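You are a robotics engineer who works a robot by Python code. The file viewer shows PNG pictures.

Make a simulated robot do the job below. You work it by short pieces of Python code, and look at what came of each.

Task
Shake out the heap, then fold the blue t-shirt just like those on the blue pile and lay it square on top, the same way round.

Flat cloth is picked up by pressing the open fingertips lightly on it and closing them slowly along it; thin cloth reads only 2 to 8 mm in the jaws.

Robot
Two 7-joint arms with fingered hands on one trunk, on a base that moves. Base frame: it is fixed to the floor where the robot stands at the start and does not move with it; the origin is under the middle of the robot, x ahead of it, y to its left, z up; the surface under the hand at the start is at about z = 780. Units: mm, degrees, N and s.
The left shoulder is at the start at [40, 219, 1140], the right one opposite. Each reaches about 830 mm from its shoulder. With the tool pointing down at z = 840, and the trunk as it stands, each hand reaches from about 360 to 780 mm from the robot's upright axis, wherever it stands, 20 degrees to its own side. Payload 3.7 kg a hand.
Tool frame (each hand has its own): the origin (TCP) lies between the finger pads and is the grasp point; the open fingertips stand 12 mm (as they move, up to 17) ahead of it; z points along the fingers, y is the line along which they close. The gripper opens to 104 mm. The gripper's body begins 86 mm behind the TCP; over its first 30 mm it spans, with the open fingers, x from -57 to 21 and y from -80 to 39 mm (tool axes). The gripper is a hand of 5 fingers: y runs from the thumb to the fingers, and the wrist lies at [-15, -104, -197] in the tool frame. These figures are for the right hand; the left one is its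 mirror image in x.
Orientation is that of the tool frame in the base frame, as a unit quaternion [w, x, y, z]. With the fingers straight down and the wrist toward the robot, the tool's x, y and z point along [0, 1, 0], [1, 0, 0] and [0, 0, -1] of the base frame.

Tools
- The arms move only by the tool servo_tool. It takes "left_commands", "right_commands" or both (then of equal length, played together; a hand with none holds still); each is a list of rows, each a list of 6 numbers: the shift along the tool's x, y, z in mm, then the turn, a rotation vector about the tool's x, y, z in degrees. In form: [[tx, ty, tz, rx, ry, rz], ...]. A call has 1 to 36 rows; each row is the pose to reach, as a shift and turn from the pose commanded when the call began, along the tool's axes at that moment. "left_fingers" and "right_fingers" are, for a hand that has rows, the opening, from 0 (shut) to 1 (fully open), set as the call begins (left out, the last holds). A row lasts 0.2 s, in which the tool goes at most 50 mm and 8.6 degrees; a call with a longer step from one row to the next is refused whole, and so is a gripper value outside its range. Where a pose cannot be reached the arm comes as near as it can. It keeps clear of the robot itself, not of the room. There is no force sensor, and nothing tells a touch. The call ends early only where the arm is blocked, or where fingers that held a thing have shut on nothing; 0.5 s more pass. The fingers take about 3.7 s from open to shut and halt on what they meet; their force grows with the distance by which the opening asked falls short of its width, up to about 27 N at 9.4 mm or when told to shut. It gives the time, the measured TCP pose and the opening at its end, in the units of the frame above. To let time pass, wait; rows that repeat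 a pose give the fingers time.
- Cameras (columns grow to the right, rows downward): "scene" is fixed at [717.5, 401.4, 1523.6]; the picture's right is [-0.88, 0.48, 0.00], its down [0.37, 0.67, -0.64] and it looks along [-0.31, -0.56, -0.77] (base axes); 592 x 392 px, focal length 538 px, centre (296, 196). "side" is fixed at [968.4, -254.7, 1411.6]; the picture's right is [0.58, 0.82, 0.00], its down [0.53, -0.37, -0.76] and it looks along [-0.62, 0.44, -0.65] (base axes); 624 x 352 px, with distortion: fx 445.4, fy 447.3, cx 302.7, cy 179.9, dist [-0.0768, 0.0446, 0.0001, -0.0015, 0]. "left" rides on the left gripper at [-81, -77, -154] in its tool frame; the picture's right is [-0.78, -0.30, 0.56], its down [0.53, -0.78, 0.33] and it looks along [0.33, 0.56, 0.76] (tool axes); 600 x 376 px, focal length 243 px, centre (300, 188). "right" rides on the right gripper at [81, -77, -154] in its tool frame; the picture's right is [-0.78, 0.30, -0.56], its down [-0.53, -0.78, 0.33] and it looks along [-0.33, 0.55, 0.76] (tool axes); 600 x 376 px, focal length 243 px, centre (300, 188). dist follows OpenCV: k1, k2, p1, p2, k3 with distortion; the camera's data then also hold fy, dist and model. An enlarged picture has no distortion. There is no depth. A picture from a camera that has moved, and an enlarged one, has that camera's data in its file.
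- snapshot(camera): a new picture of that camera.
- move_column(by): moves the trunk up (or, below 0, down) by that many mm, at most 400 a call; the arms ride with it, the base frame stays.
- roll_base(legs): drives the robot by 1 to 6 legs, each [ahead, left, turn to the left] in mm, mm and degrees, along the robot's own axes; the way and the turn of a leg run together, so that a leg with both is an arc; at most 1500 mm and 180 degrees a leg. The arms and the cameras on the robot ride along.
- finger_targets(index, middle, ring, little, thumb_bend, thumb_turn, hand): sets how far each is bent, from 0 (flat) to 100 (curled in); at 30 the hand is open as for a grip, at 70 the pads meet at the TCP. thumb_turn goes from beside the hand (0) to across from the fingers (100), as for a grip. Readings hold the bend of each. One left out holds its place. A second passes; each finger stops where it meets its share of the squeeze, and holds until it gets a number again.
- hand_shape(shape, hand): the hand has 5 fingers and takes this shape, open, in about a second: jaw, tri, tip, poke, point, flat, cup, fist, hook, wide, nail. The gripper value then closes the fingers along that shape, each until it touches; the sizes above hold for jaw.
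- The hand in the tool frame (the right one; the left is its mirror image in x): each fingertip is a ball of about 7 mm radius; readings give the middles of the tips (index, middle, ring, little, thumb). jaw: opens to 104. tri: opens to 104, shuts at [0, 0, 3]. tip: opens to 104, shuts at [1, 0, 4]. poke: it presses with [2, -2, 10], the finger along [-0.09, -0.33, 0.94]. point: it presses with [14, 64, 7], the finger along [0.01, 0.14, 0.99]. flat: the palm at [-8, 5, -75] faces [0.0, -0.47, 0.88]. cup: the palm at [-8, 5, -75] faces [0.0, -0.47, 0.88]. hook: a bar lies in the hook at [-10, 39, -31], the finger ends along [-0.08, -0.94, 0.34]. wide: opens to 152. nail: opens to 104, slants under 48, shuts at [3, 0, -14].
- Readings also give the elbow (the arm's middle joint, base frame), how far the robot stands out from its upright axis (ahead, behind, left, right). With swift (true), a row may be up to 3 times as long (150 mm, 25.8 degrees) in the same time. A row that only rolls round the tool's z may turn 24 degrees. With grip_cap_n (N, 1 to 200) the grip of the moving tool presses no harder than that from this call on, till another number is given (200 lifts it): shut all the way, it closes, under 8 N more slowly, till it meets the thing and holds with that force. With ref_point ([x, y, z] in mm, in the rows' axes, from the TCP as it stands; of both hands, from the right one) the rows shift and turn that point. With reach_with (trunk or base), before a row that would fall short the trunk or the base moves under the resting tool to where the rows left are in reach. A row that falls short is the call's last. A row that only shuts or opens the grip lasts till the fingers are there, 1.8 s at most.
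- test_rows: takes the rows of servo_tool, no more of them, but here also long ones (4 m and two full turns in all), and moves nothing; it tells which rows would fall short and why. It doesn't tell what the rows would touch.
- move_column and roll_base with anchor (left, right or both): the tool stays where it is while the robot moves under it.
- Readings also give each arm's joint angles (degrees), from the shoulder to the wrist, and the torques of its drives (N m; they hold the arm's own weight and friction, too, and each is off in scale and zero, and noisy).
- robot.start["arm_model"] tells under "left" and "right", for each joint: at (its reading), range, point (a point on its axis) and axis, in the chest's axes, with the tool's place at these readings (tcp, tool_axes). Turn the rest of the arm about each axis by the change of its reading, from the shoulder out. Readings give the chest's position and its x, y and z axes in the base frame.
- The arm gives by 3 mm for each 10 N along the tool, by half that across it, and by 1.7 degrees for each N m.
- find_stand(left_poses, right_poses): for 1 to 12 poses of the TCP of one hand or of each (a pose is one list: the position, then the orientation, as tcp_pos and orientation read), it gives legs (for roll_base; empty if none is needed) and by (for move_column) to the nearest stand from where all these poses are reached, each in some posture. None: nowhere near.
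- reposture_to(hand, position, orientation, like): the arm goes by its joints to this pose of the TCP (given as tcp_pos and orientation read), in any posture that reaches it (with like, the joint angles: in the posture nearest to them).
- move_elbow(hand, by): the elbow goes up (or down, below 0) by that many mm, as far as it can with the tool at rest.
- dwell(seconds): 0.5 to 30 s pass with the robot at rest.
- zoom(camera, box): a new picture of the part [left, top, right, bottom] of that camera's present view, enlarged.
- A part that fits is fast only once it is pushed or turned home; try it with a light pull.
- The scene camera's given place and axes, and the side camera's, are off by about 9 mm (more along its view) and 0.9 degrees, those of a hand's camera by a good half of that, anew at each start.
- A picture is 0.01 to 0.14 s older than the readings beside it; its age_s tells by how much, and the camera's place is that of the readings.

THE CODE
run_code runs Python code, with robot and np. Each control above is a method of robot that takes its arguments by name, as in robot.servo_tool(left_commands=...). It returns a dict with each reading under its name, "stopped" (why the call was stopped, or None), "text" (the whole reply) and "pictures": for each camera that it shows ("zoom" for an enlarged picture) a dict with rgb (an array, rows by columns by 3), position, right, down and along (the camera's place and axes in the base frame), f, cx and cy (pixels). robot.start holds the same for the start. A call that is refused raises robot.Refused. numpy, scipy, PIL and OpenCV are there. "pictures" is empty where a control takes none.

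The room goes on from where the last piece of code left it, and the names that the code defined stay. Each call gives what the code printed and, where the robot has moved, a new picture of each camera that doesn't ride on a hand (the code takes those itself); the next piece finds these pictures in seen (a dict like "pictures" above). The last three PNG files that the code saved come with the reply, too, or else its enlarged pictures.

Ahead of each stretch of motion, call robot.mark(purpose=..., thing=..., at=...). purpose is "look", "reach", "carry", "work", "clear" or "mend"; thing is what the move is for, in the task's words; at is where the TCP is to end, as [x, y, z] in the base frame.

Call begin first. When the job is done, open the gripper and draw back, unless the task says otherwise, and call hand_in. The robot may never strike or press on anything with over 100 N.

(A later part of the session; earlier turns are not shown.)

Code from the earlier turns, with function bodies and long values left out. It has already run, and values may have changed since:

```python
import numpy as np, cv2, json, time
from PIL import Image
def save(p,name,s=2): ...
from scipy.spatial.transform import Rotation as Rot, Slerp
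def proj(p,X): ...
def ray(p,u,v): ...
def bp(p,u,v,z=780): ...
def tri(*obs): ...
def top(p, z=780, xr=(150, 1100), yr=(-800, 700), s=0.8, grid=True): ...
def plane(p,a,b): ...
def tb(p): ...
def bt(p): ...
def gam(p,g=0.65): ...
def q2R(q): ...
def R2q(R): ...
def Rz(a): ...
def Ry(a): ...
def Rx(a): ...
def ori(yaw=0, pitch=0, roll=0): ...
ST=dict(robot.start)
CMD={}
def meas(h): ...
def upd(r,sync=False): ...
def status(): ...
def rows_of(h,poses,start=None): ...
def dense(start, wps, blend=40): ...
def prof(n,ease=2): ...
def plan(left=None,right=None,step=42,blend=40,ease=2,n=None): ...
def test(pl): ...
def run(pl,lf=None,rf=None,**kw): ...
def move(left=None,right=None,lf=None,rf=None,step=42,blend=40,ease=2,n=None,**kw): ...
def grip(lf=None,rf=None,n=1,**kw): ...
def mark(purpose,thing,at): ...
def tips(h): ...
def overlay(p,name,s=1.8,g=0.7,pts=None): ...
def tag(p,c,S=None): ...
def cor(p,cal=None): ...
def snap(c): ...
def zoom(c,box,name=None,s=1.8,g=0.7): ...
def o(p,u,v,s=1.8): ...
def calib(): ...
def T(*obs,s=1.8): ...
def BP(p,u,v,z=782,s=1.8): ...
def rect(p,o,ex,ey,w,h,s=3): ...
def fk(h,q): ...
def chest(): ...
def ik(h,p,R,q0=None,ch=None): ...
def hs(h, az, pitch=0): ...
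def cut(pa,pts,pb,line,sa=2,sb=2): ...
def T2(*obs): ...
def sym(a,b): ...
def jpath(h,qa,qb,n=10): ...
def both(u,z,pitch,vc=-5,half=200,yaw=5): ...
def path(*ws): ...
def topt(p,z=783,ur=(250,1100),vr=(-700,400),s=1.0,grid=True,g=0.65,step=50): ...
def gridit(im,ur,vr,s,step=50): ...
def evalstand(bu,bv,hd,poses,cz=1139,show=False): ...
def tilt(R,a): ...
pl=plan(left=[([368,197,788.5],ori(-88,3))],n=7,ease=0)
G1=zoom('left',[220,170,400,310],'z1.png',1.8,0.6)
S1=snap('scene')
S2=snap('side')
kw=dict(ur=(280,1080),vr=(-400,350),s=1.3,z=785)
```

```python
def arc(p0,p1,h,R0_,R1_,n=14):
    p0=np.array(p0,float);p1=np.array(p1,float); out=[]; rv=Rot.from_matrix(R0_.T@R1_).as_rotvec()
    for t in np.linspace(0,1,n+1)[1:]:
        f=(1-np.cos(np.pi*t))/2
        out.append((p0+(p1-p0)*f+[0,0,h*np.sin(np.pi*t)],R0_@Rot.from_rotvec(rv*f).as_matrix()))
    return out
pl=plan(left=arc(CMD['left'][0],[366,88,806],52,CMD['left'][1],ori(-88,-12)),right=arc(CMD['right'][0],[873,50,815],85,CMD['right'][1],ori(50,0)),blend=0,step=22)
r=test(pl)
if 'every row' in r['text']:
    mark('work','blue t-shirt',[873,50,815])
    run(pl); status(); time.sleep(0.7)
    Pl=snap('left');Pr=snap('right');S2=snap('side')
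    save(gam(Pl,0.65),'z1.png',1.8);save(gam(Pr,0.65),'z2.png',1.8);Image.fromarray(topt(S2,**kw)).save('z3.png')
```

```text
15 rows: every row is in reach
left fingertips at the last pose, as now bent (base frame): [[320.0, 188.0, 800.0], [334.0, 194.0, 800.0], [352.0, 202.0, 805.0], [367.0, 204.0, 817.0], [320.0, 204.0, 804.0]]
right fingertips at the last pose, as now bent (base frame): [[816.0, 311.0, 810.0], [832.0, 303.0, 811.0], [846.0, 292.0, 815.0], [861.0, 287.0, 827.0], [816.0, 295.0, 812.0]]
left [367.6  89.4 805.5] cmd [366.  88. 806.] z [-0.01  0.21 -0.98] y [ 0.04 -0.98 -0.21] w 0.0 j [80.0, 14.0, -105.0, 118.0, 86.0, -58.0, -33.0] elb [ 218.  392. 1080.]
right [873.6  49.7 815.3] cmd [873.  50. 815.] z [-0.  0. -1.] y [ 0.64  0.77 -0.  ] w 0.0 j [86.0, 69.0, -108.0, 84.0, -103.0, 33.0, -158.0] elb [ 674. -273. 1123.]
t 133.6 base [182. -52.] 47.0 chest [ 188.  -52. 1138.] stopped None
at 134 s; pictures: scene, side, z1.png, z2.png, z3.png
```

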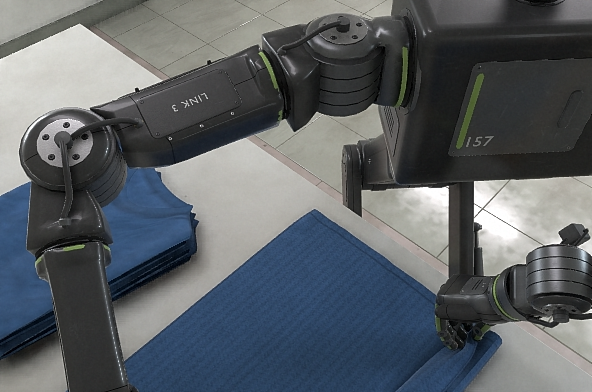

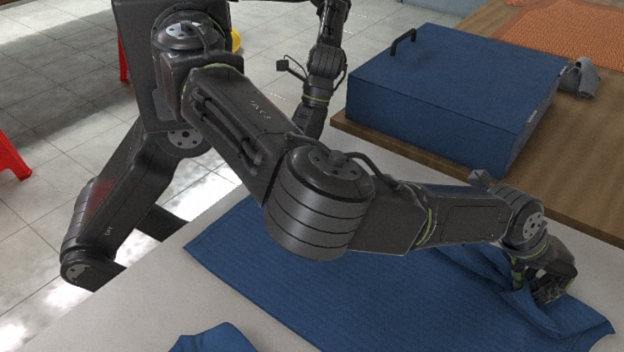

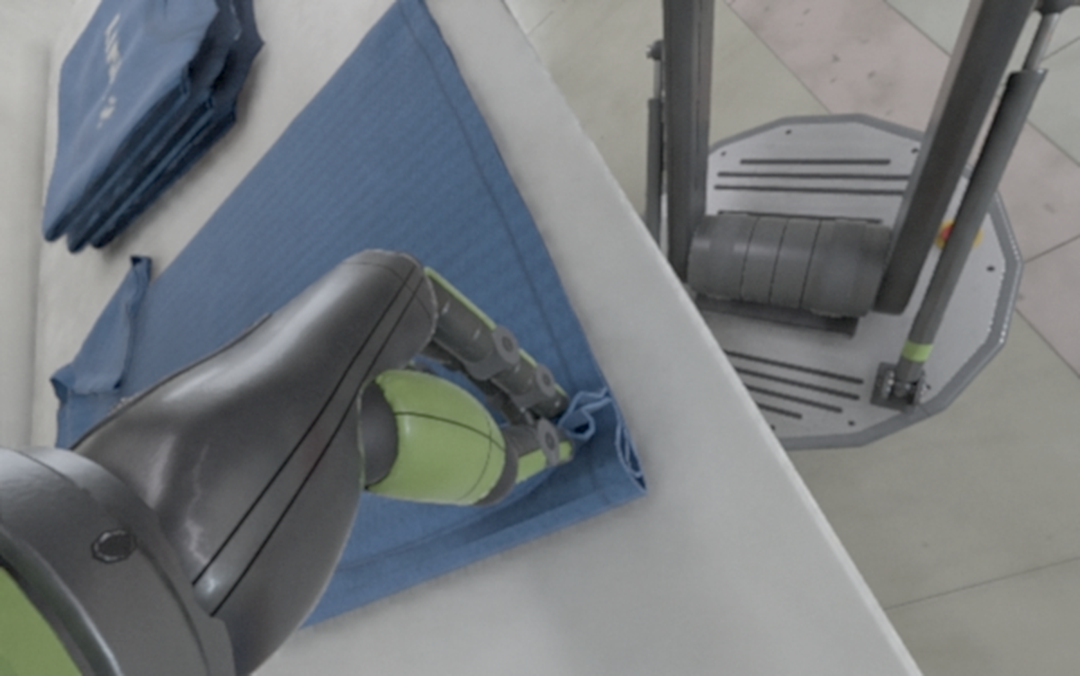

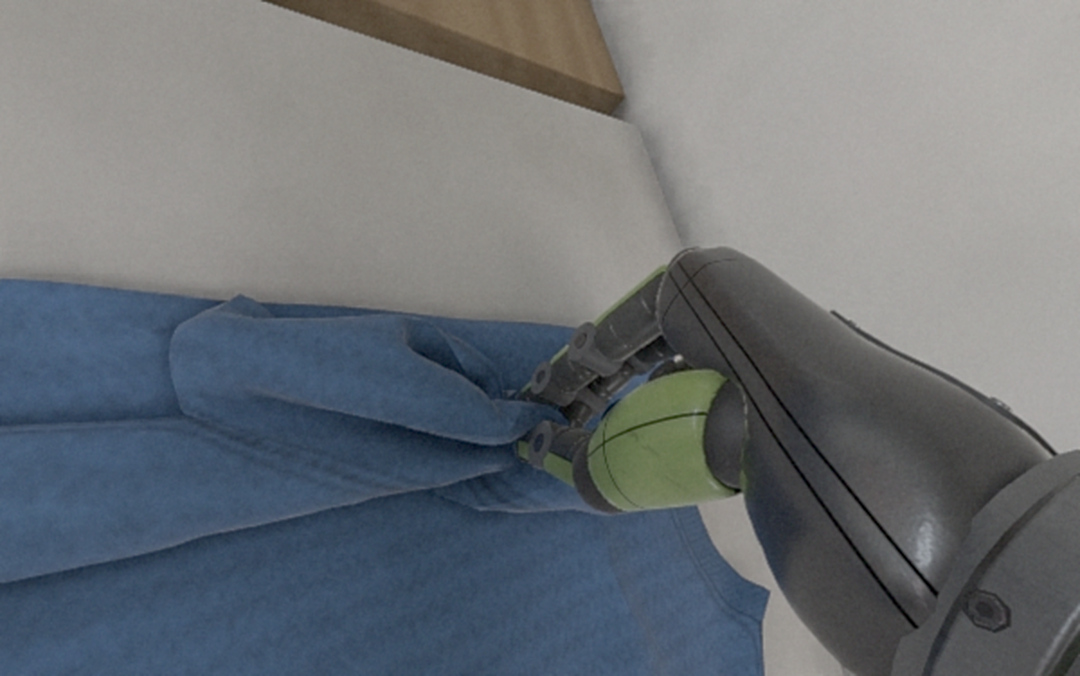

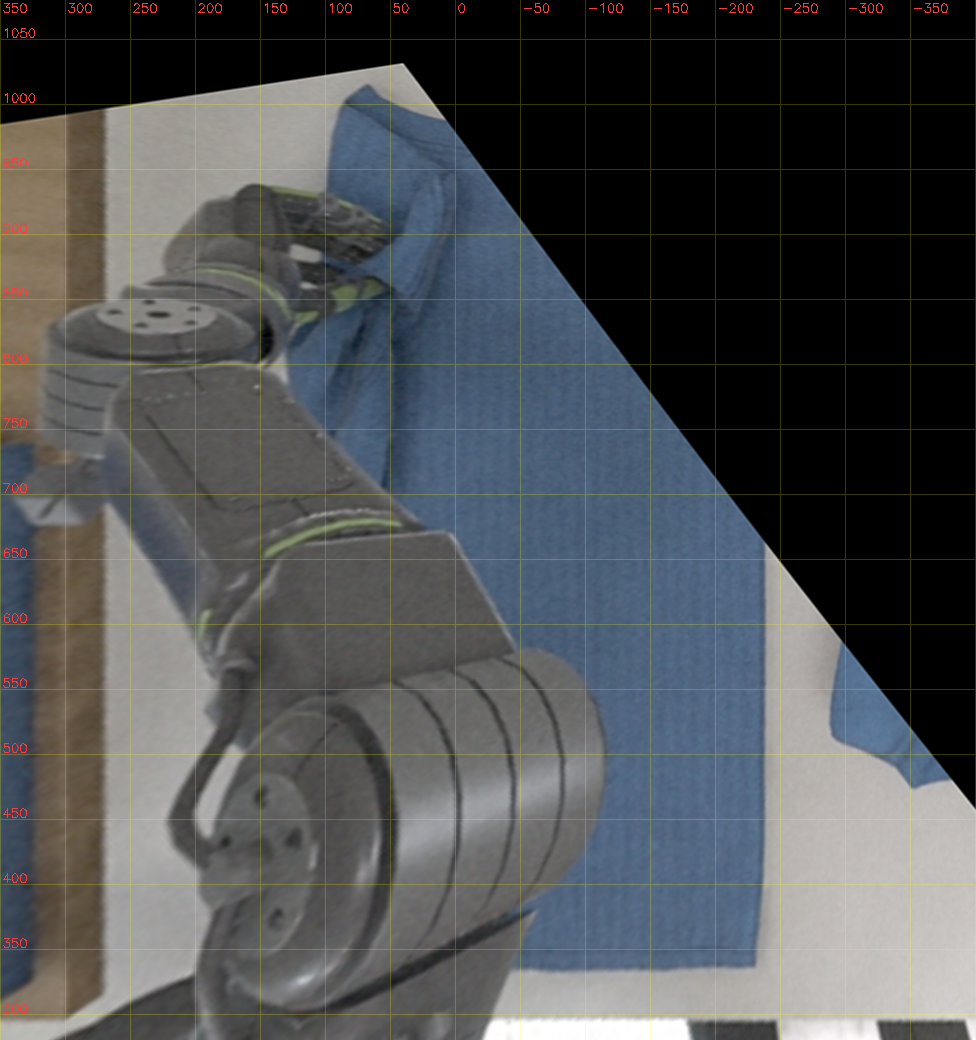

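```python
kw2=dict(ur=(580,1040),vr=(-100,250),s=2.0,z=792,step=25)
ZR=zoom('right',[0,130,420,376])
a=topt(Pr,**kw2); b=topt(Pl,ur=(290,750),vr=(-100,250),s=2.0,z=790,step=25)
Image.fromarray(np.concatenate([a,b],1)).save('z1.png')
H1=zoom('side',[420,210,624,352],'z2.png',2,0.6)
H2=zoom('scene',[380,280,540,392],'z3.png',2,0.6)
```

```text
at 134 s; pictures: z1.png, z2.png, z3.png
```

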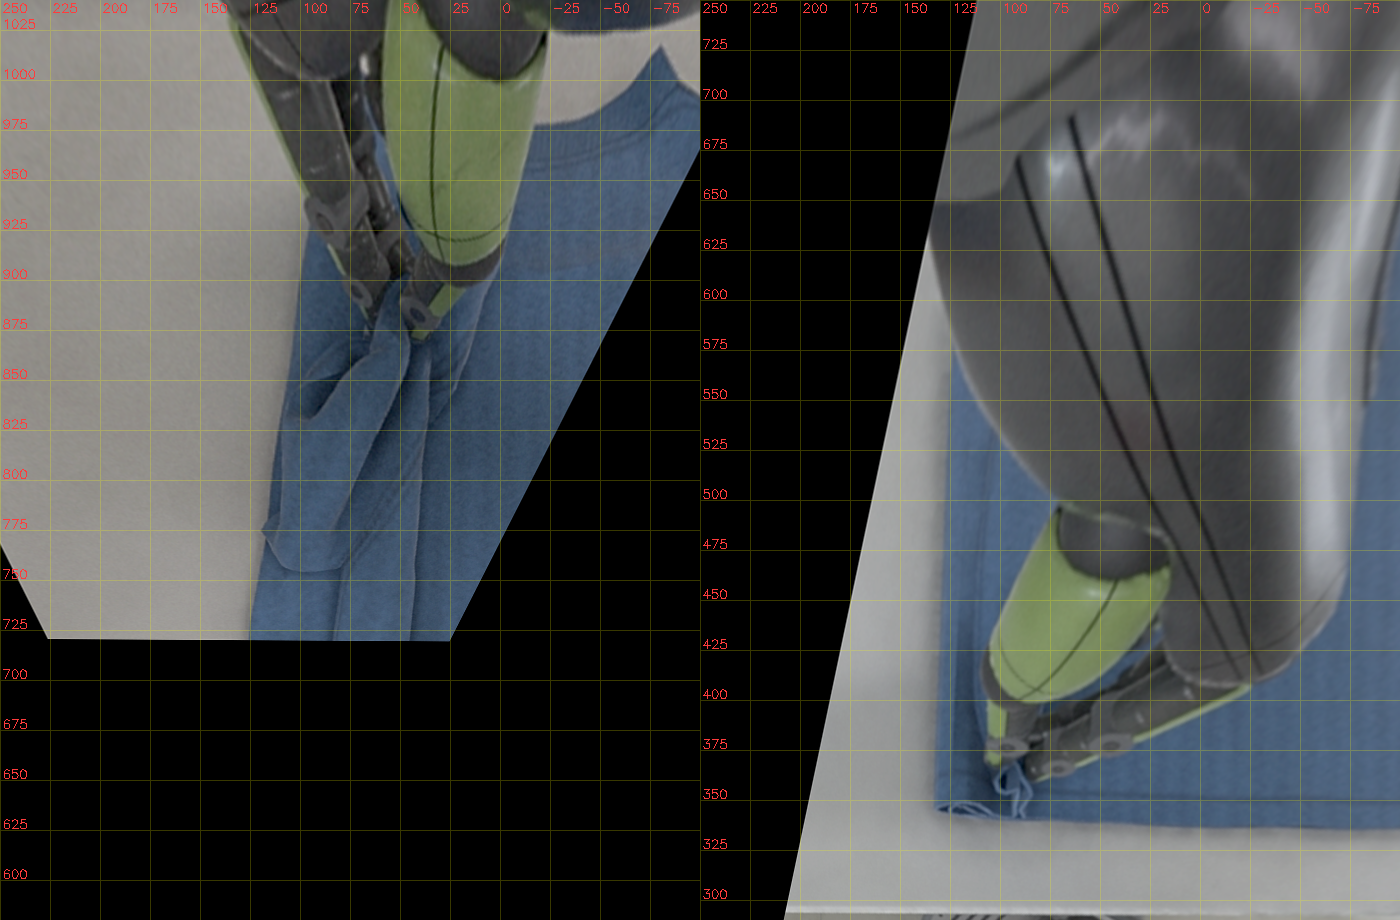

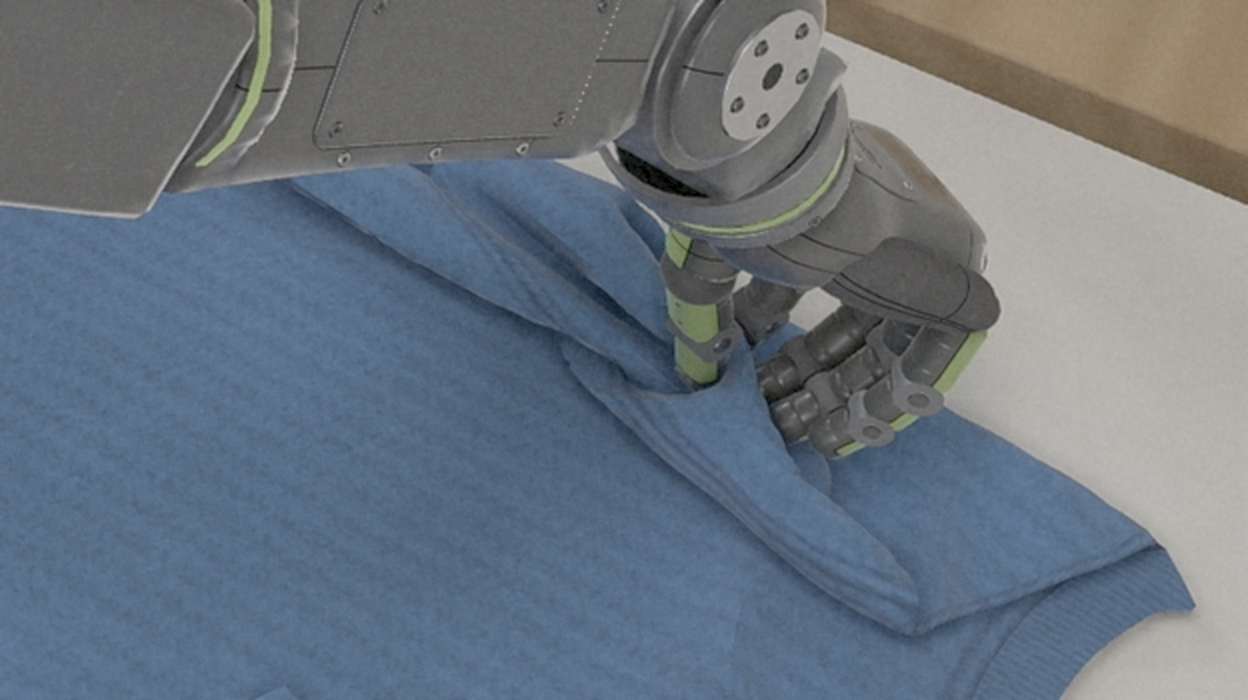

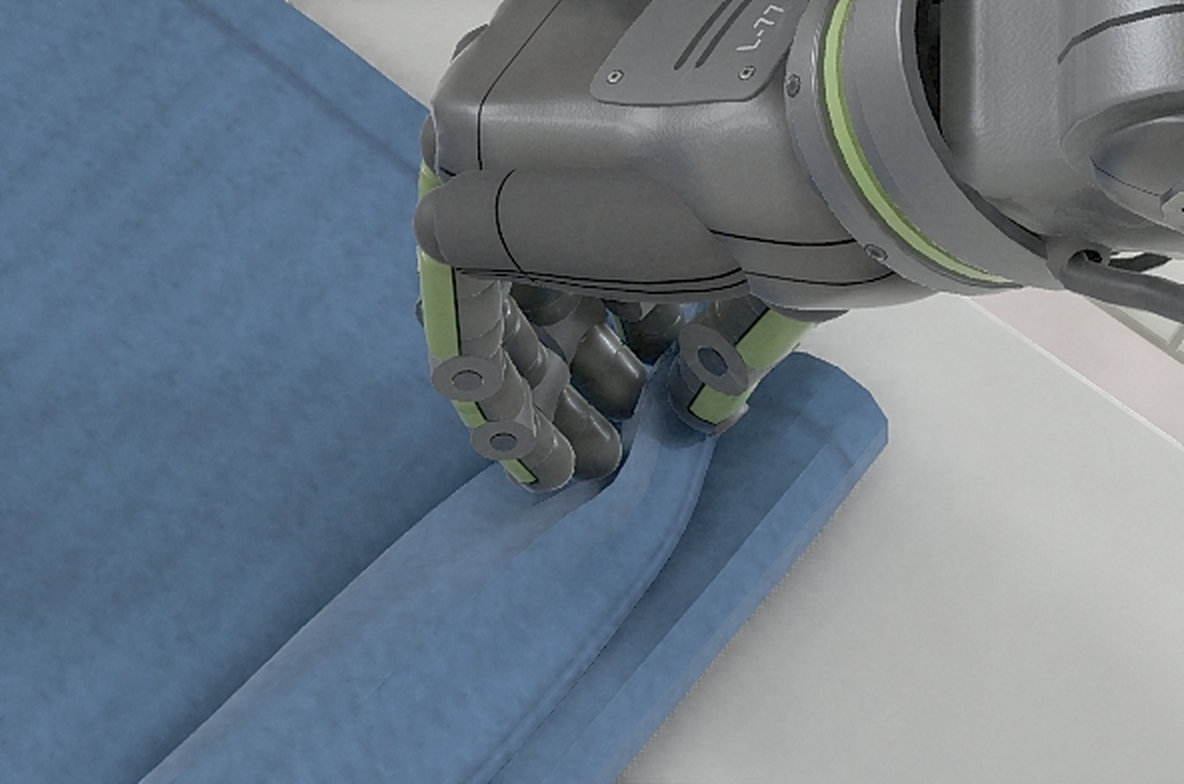

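```python
mark('mend','blue t-shirt',[800,90,930])
grip(lf=0.25,rf=0.25)
W1={h:(CMD[h][0]+[0,0,45],CMD[h][1]) for h in('left','right')}
W2=dict(left=(np.array([366,100,880.]),ori(-88,-5)),right=(np.array([830,90,930.]),ori(48,0)))
move(**path(W1,W2),step=30); status(); time.sleep(0.7)
Pl=snap('left');Pr=snap('right');S2=snap('side')
save(gam(Pl,0.65),'z1.png',1.8);save(gam(Pr,0.65),'z2.png',1.8)
H1=zoom('side',[420,190,624,352],'z3.png',2,0.6)
```

```text
left [367.1 101.5 879.5] cmd [366. 100. 880.] z [-0.    0.09 -1.  ] y [ 0.04 -1.   -0.09] w 27.0 j [85.0, 21.0, -95.0, 122.0, 102.0, -60.0, -40.0] elb [ 188.  412. 1107.]
right [830.3  90.3 929.7] cmd [830.  90. 930.] z [ 0.  0. -1.] y [0.67 0.74 0.  ] w 27.2 j [101.0, 69.0, -106.0, 98.0, -107.0, 52.0, -145.0] elb [ 672. -274. 1157.]
t 136.9 base [182. -52.] 47.0 chest [ 187.  -52. 1136.] stopped None
at 137 s; pictures: scene, side, z1.png, z2.png, z3.png
```

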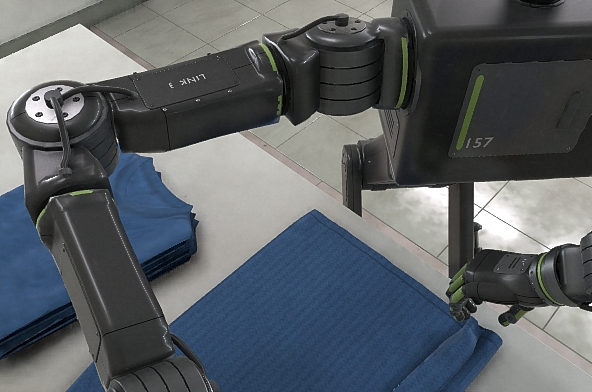

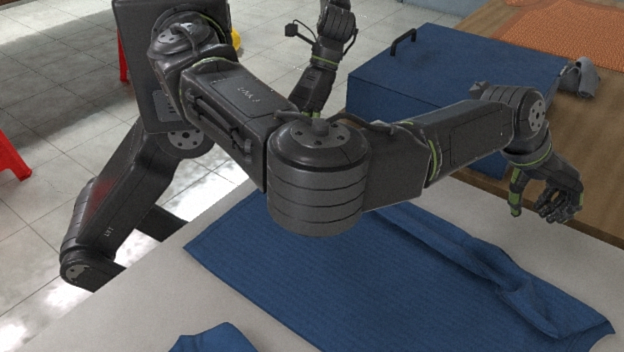

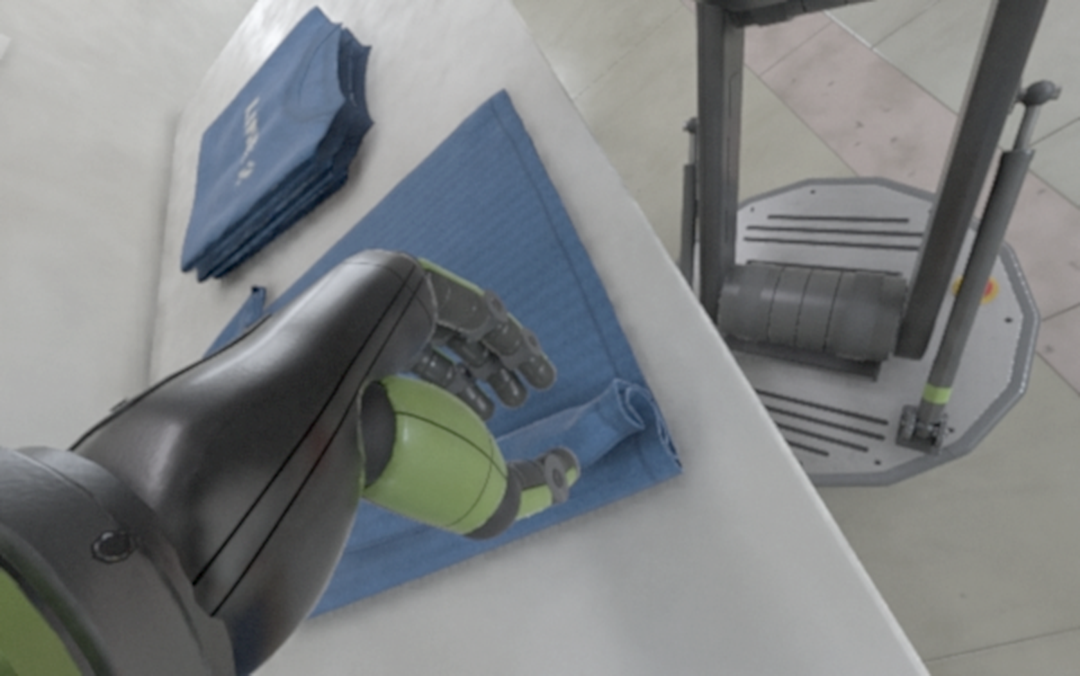

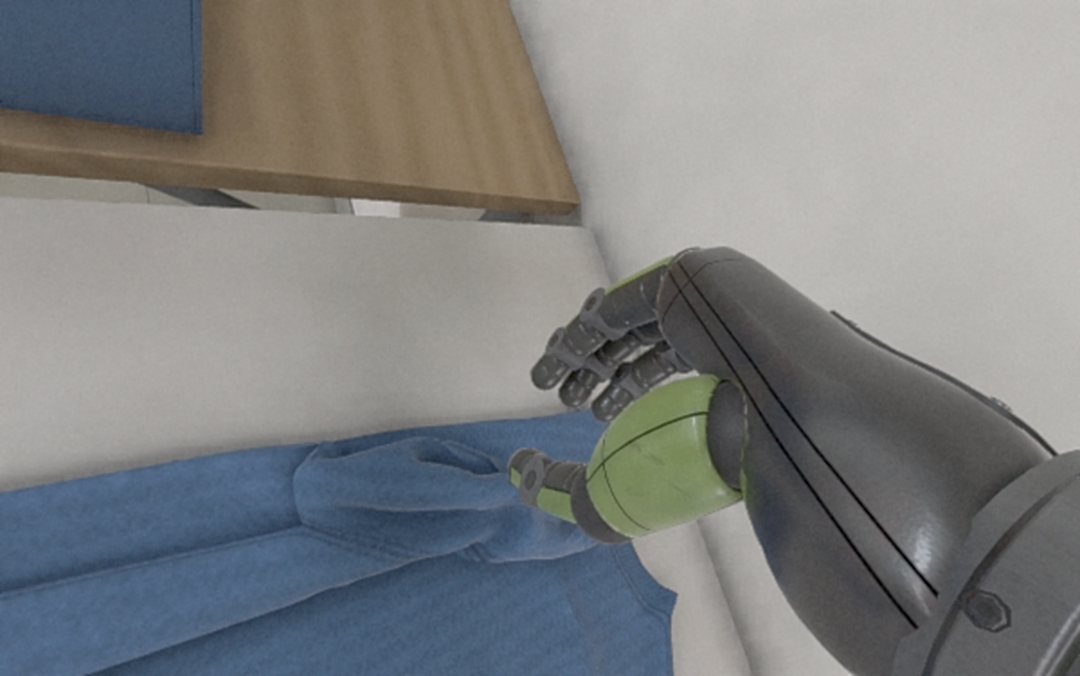

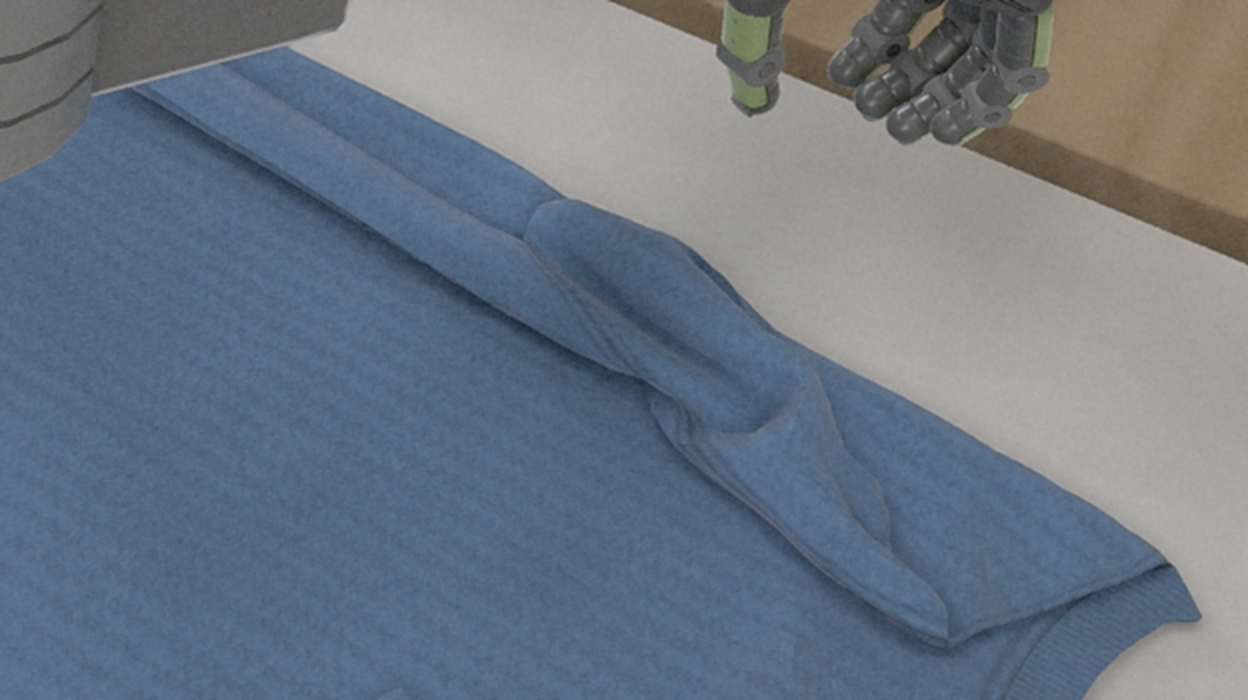

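```python
H2=zoom('right',[150,220,320,325],'z1.png',2,0.6)
H3=zoom('left',[300,190,400,275],'z2.png',2,0.6)
H4=zoom('scene',[420,305,520,385],'z3.png',2,0.6)
```

```text
at 137 s; pictures: z1.png, z2.png, z3.png
```

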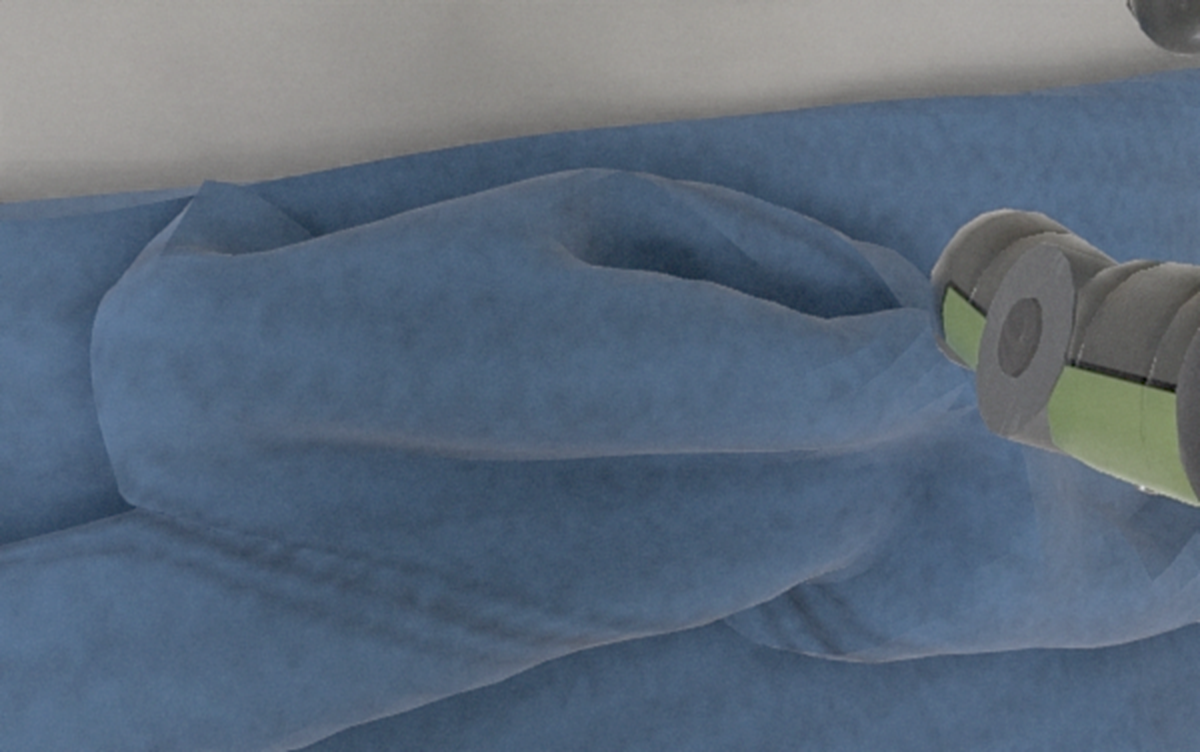

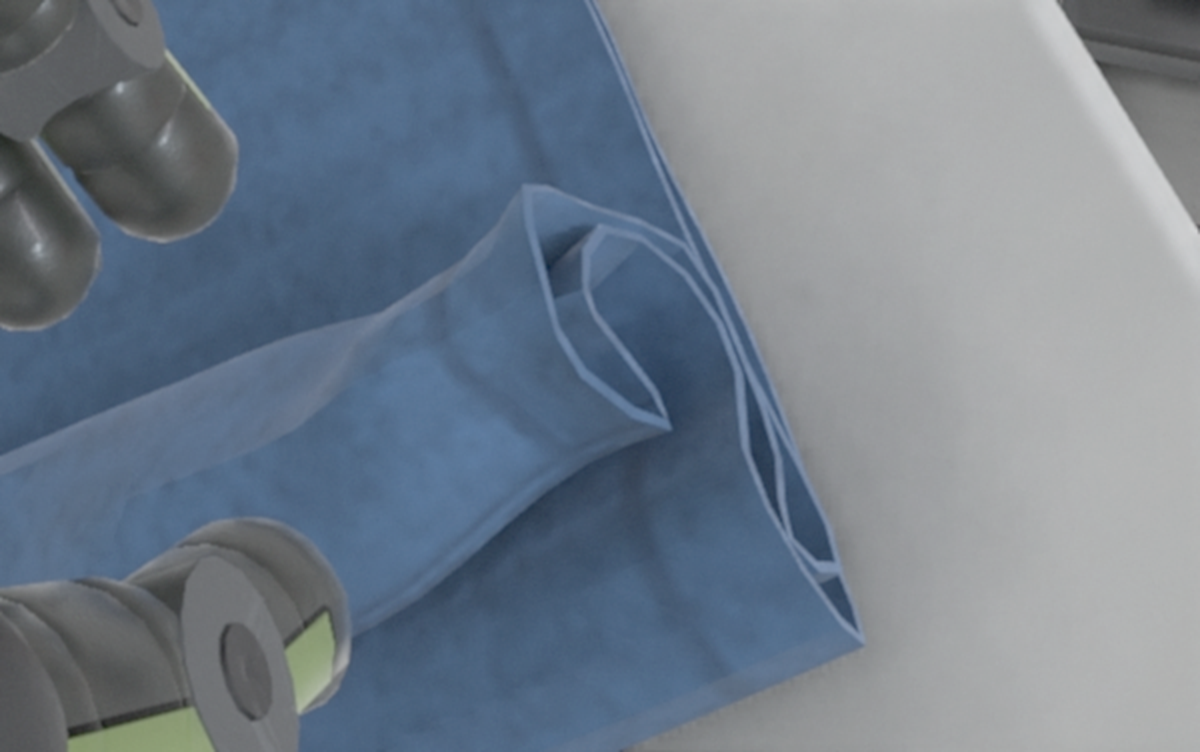

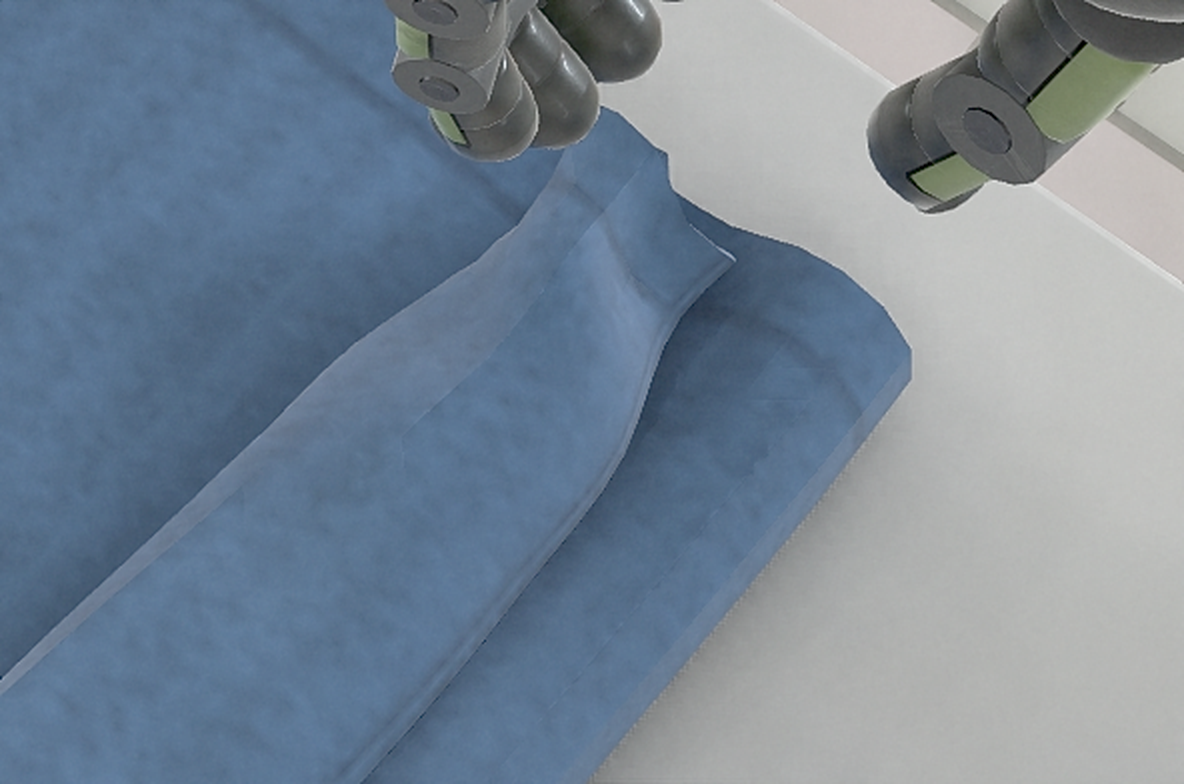

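```python
print('hem corner');HC=T((H3,668,428),(H4,735,260),s=2)
T((H3,560,470),(H4,665,340),s=2); T((H3,862,642),(H4,911,365),s=2); T((H3,528,187),(H4,600,108),s=2)
print('armpit');T((H2,130,505),(H1,525,240),s=2)
print('underarm');T((H2,207,182),(H1,565,200),s=2)
for z in(795,805,815): print(BP(H2,207,182,z,2).round(),BP(H2,92,340,z,2).round(),BP(H2,310,238,z,2).round(),BP(H2,600,170,z,2).round())
print('shoulder',BP(H1,950,642,795,2).round(),BP(H1,1165,560,790,2).round())
```

```text
hem corner
[350.2 111.4 805.7] [[4.4, 12.1], [-6.6, -7.2]]
[365.2 109.7 800.7] [[5.1, 14.6], [-8.2, -9.2]]
[343.1 138.3 798.8] [[5.7, 12.7], [-7.5, -6.6]]
[349.6  84.6 817.9] [[4.1, 14.0], [-6.5, -9.2]]
armpit
[753.4  76.7 798.9] [[-5.4, 3.3], [1.7, 0.4]]
underarm
[764.1 114.1 798.6] [[-27.8, 17.6], [10.1, 0.7]]
[773. 118. 795.] [755. 100. 795.] [785. 106. 795.] [831. 104. 795.]
[771. 116. 805.] [753.  99. 805.] [782. 105. 805.] [827. 103. 805.]
[769. 115. 815.] [752.  99. 815.] [780. 104. 815.] [823. 103. 815.]
shoulder [945.  -8. 795.] [1000.   81.  790.]
at 137 s; pictures: none, as the robot has not moved
```

```python
RLp=ori(-78,20); RRp=ori(55,-20)
GL=np.array([366,104,808.]); GR=np.array([768,105,808.])
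W1=dict(left=(GL-RLp[:,2]*50,RLp),right=(GR-RRp[:,2]*60,RRp)); W2=dict(left=(GL-RLp[:,2]*22,RLp),right=(GR-RRp[:,2]*25,RRp))
pl=plan(**path(W1,W2),step=35); r=test(pl)
if 'every row' in r['text']:
    mark('mend','blue t-shirt',GR)
    run(pl); status()
    G1=zoom('left',[220,170,400,310],'z1.png',1.8,0.6)
    G2=zoom('right',[190,150,390,320],'z2.png',1.8,0.6)
    G3=zoom('scene',[420,290,540,385],'z3.png',1.8,0.6)
    print([bt(t).round(1).tolist() for t in tips('left')]);print([bt(t).round(1).tolist() for t in tips('right')])
```

```text
7 rows: every row is in reach
left fingertips at the last pose, as now bent (base frame): [[321.0, 194.0, 831.0], [336.0, 203.0, 831.0], [350.0, 212.0, 835.0], [363.0, 220.0, 847.0], [308.0, 231.0, 818.0]]
right fingertips at the last pose, as now bent (base frame): [[706.0, 352.0, 821.0], [723.0, 347.0, 821.0], [739.0, 343.0, 824.0], [756.0, 345.0, 835.0], [700.0, 314.0, 835.0]]
left [366.1 112.8 827.4] cmd [364.4 111.4 828.7] z [ 0.07 -0.33 -0.94] y [ 0.2  -0.92  0.34] w 27.0 j [64.0, 36.0, -91.0, 114.0, 114.0, -50.0, -67.0] elb [  89.  418. 1019.]
right [772.5 111.8 831. ] cmd [772.9 112.  831.5] z [-0.2  -0.28 -0.94] y [ 0.54  0.77 -0.34] w 27.2 j [92.0, 54.0, -108.0, 86.0, -96.0, 58.0, -153.0] elb [ 690. -194. 1138.]
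t 138.7 base [182. -52.] 47.0 chest [ 187.  -51. 1138.] stopped None
[[364.3, 92.0, 830.2], [381.3, 95.5, 830.3], [397.6, 99.6, 834.1], [411.9, 104.3, 846.4], [361.7, 132.1, 817.2]]
[[777.8, 130.1, 820.6], [791.8, 120.2, 820.6], [806.5, 112.0, 824.2], [822.4, 108.4, 834.8], [760.7, 94.8, 835.7]]
at 139 s; pictures: scene, side, z1.png, z2.png, z3.png
```

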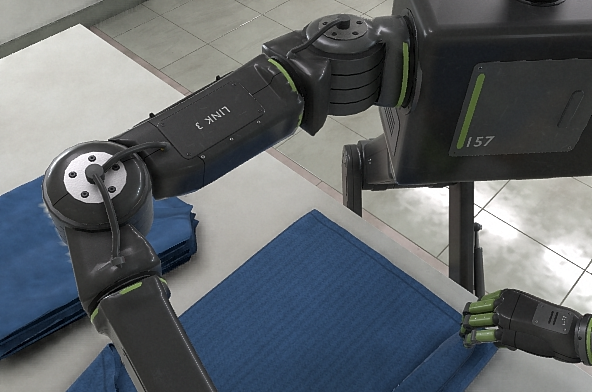

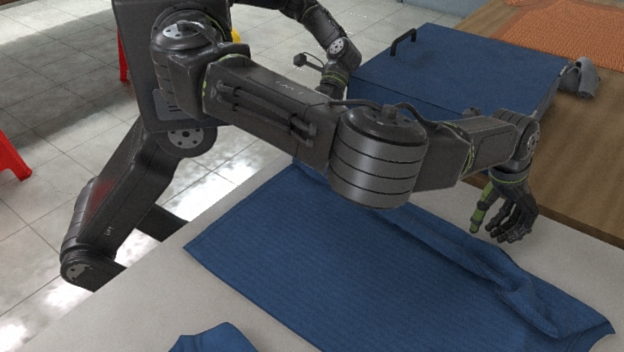

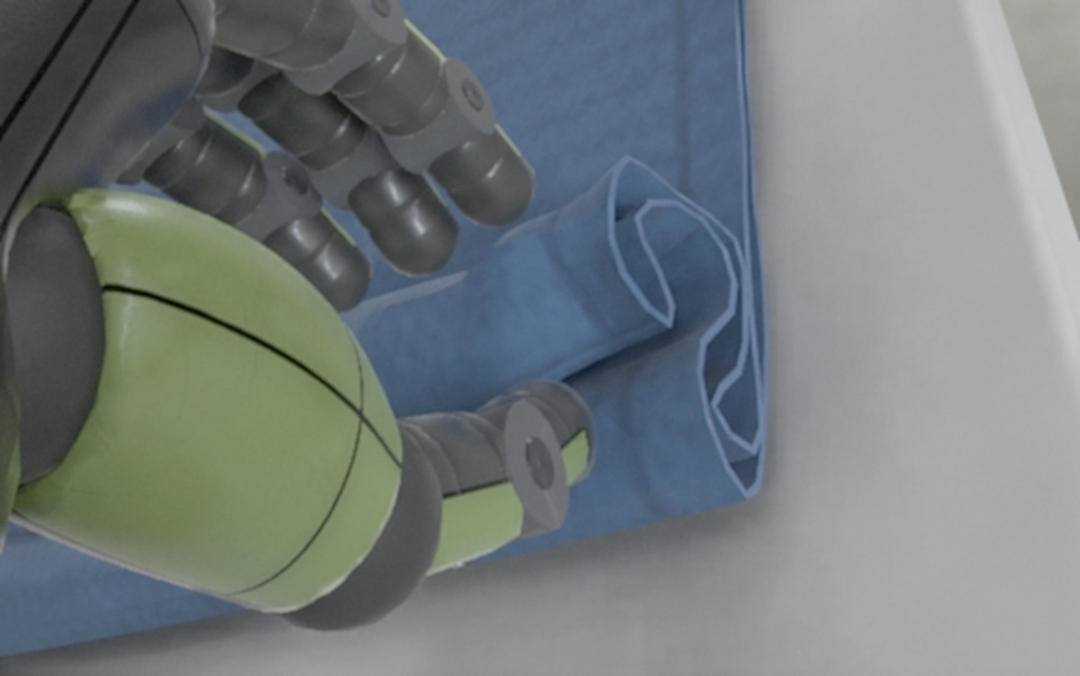

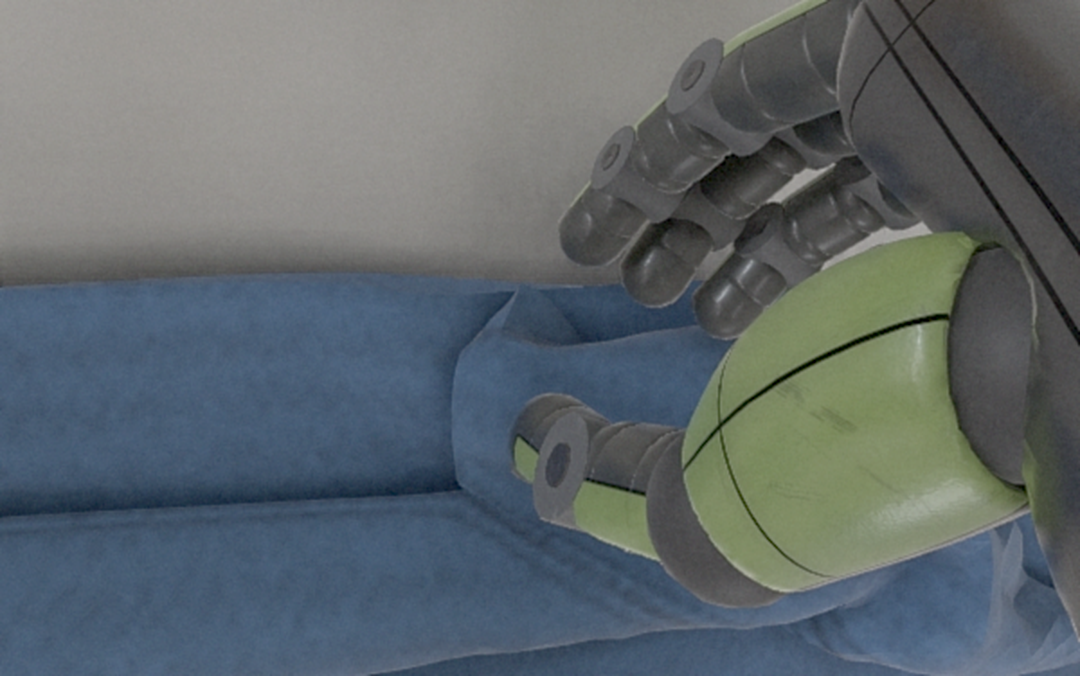

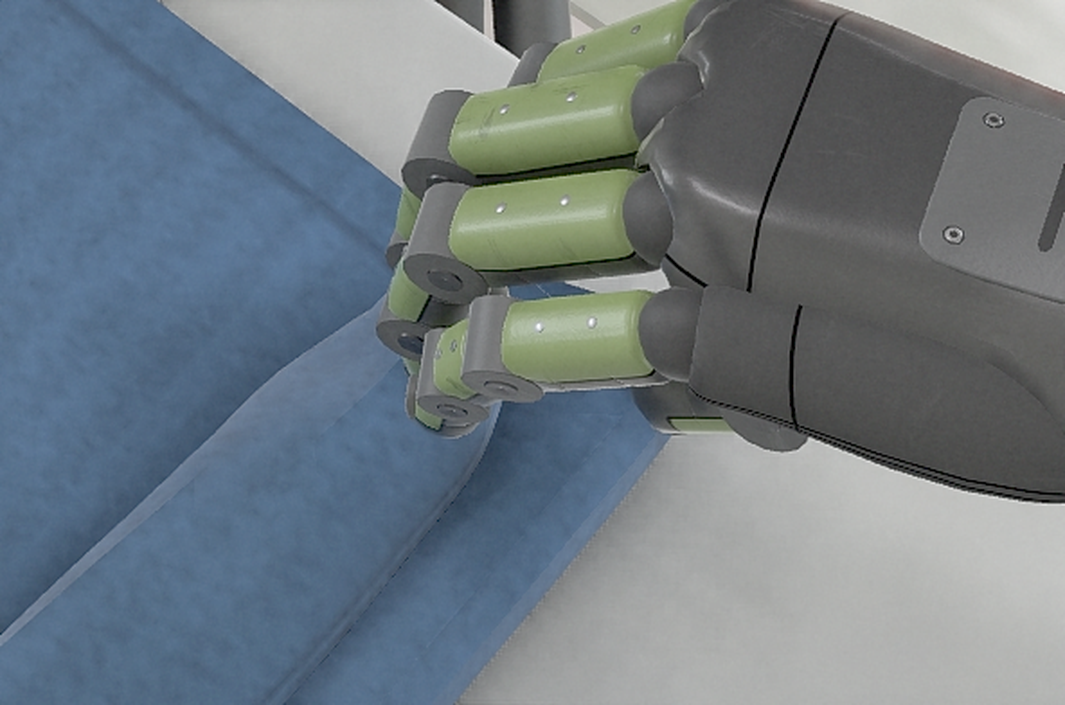

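```python
T2((H3,668,428,2),(G1,672,325,1.8));T2((H3,528,187,2),(G1,628,157,1.8));T2((H3,862,642,2),(G1,749,497,1.8))
T2((H2,207,182,2),(G2,517,287,1.8));T2((H2,130,505,2),(G2,459,488,1.8));T2((H2,310,238,2),(G2,580,343,1.8));T2((H2,105,295,2),(G2,462,350,1.8))
```

```text
[351.9 107.  798.4] [[0.2, -0.3], [-0.2, 0.1]]
[351.4  79.  811. ] [[-0.7, 1.1], [0.7, -0.7]]
[345.3 134.6 789.1] [[0.0, -0.1], [-0.0, -0.0]]
[772.5 117.3 793.9] [[-1.3, 1.4], [0.9, -0.8]]
[754.7  77.  798.5] [[-0.6, 0.5], [0.4, -0.3]]
[782.4 104.8 804. ] [[-1.0, 1.1], [0.7, -0.7]]
[756.9 105.4 798.2] [[0.6, -0.8], [-0.5, 0.5]]
at 139 s; pictures: none, as the robot has not moved
```

```python
RRp=ori(55,-12)
W=dict(left=(np.array([362,98,806.5]),RLp),right=(np.array([768,101,804.]),RRp))
move(**path(W),lf=0.33,n=4,ease=1)
G1=zoom('left',[220,170,400,310],'z3.png',1.5,0.6)
W=dict(left=(np.array([364,83,812]),RLp),right=(np.array([767,98,804.]),RRp))
pl=plan(**path(W),n=7,ease=0)
for h in pl: pl[h]=pl[h]+[pl[h][-1]]*2
run(pl,lf=0,rf=0); status()
G1=zoom('left',[220,170,400,310],'z1.png',1.8,0.6)
G2=zoom('right',[190,150,390,320],'z2.png',1.8,0.6)
print(ST['left_fingertips'],ST['right_fingertips'])
```

```text
left [365.   84.5 810.6] cmd [364.  83. 812.] z [ 0.07 -0.33 -0.94] y [ 0.2  -0.92  0.34] w 0.0 j [61.0, 33.0, -93.0, 115.0, 109.0, -46.0, -64.0] elb [ 101.  410. 1005.]
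right [767.6  98.6 803.6] cmd [767.  98. 804.] z [-0.12 -0.17 -0.98] y [ 0.56  0.8  -0.21] w 0.0 j [88.0, 61.0, -110.0, 95.0, -108.0, 47.0, -145.0] elb [ 685. -229. 1126.]
t 142.1 base [182. -52.] 47.0 chest [ 187.  -51. 1137.] stopped None
[[-5.9, 1.1, 4.7], [11.9, 2.9, 4.8], [27.2, 0.4, 0.9], [43.1, 1.3, -12.1], [1.6, -3.2, 3.0]] [[6.3, 4.7, 5.3], [-13.1, 2.9, 4.1], [-27.7, 0.8, 0.2], [-42.5, 2.1, -11.7], [0.0, -8.2, 4.2]]
at 143 s; pictures: scene, side, z3.png, z1.png, z2.png
```

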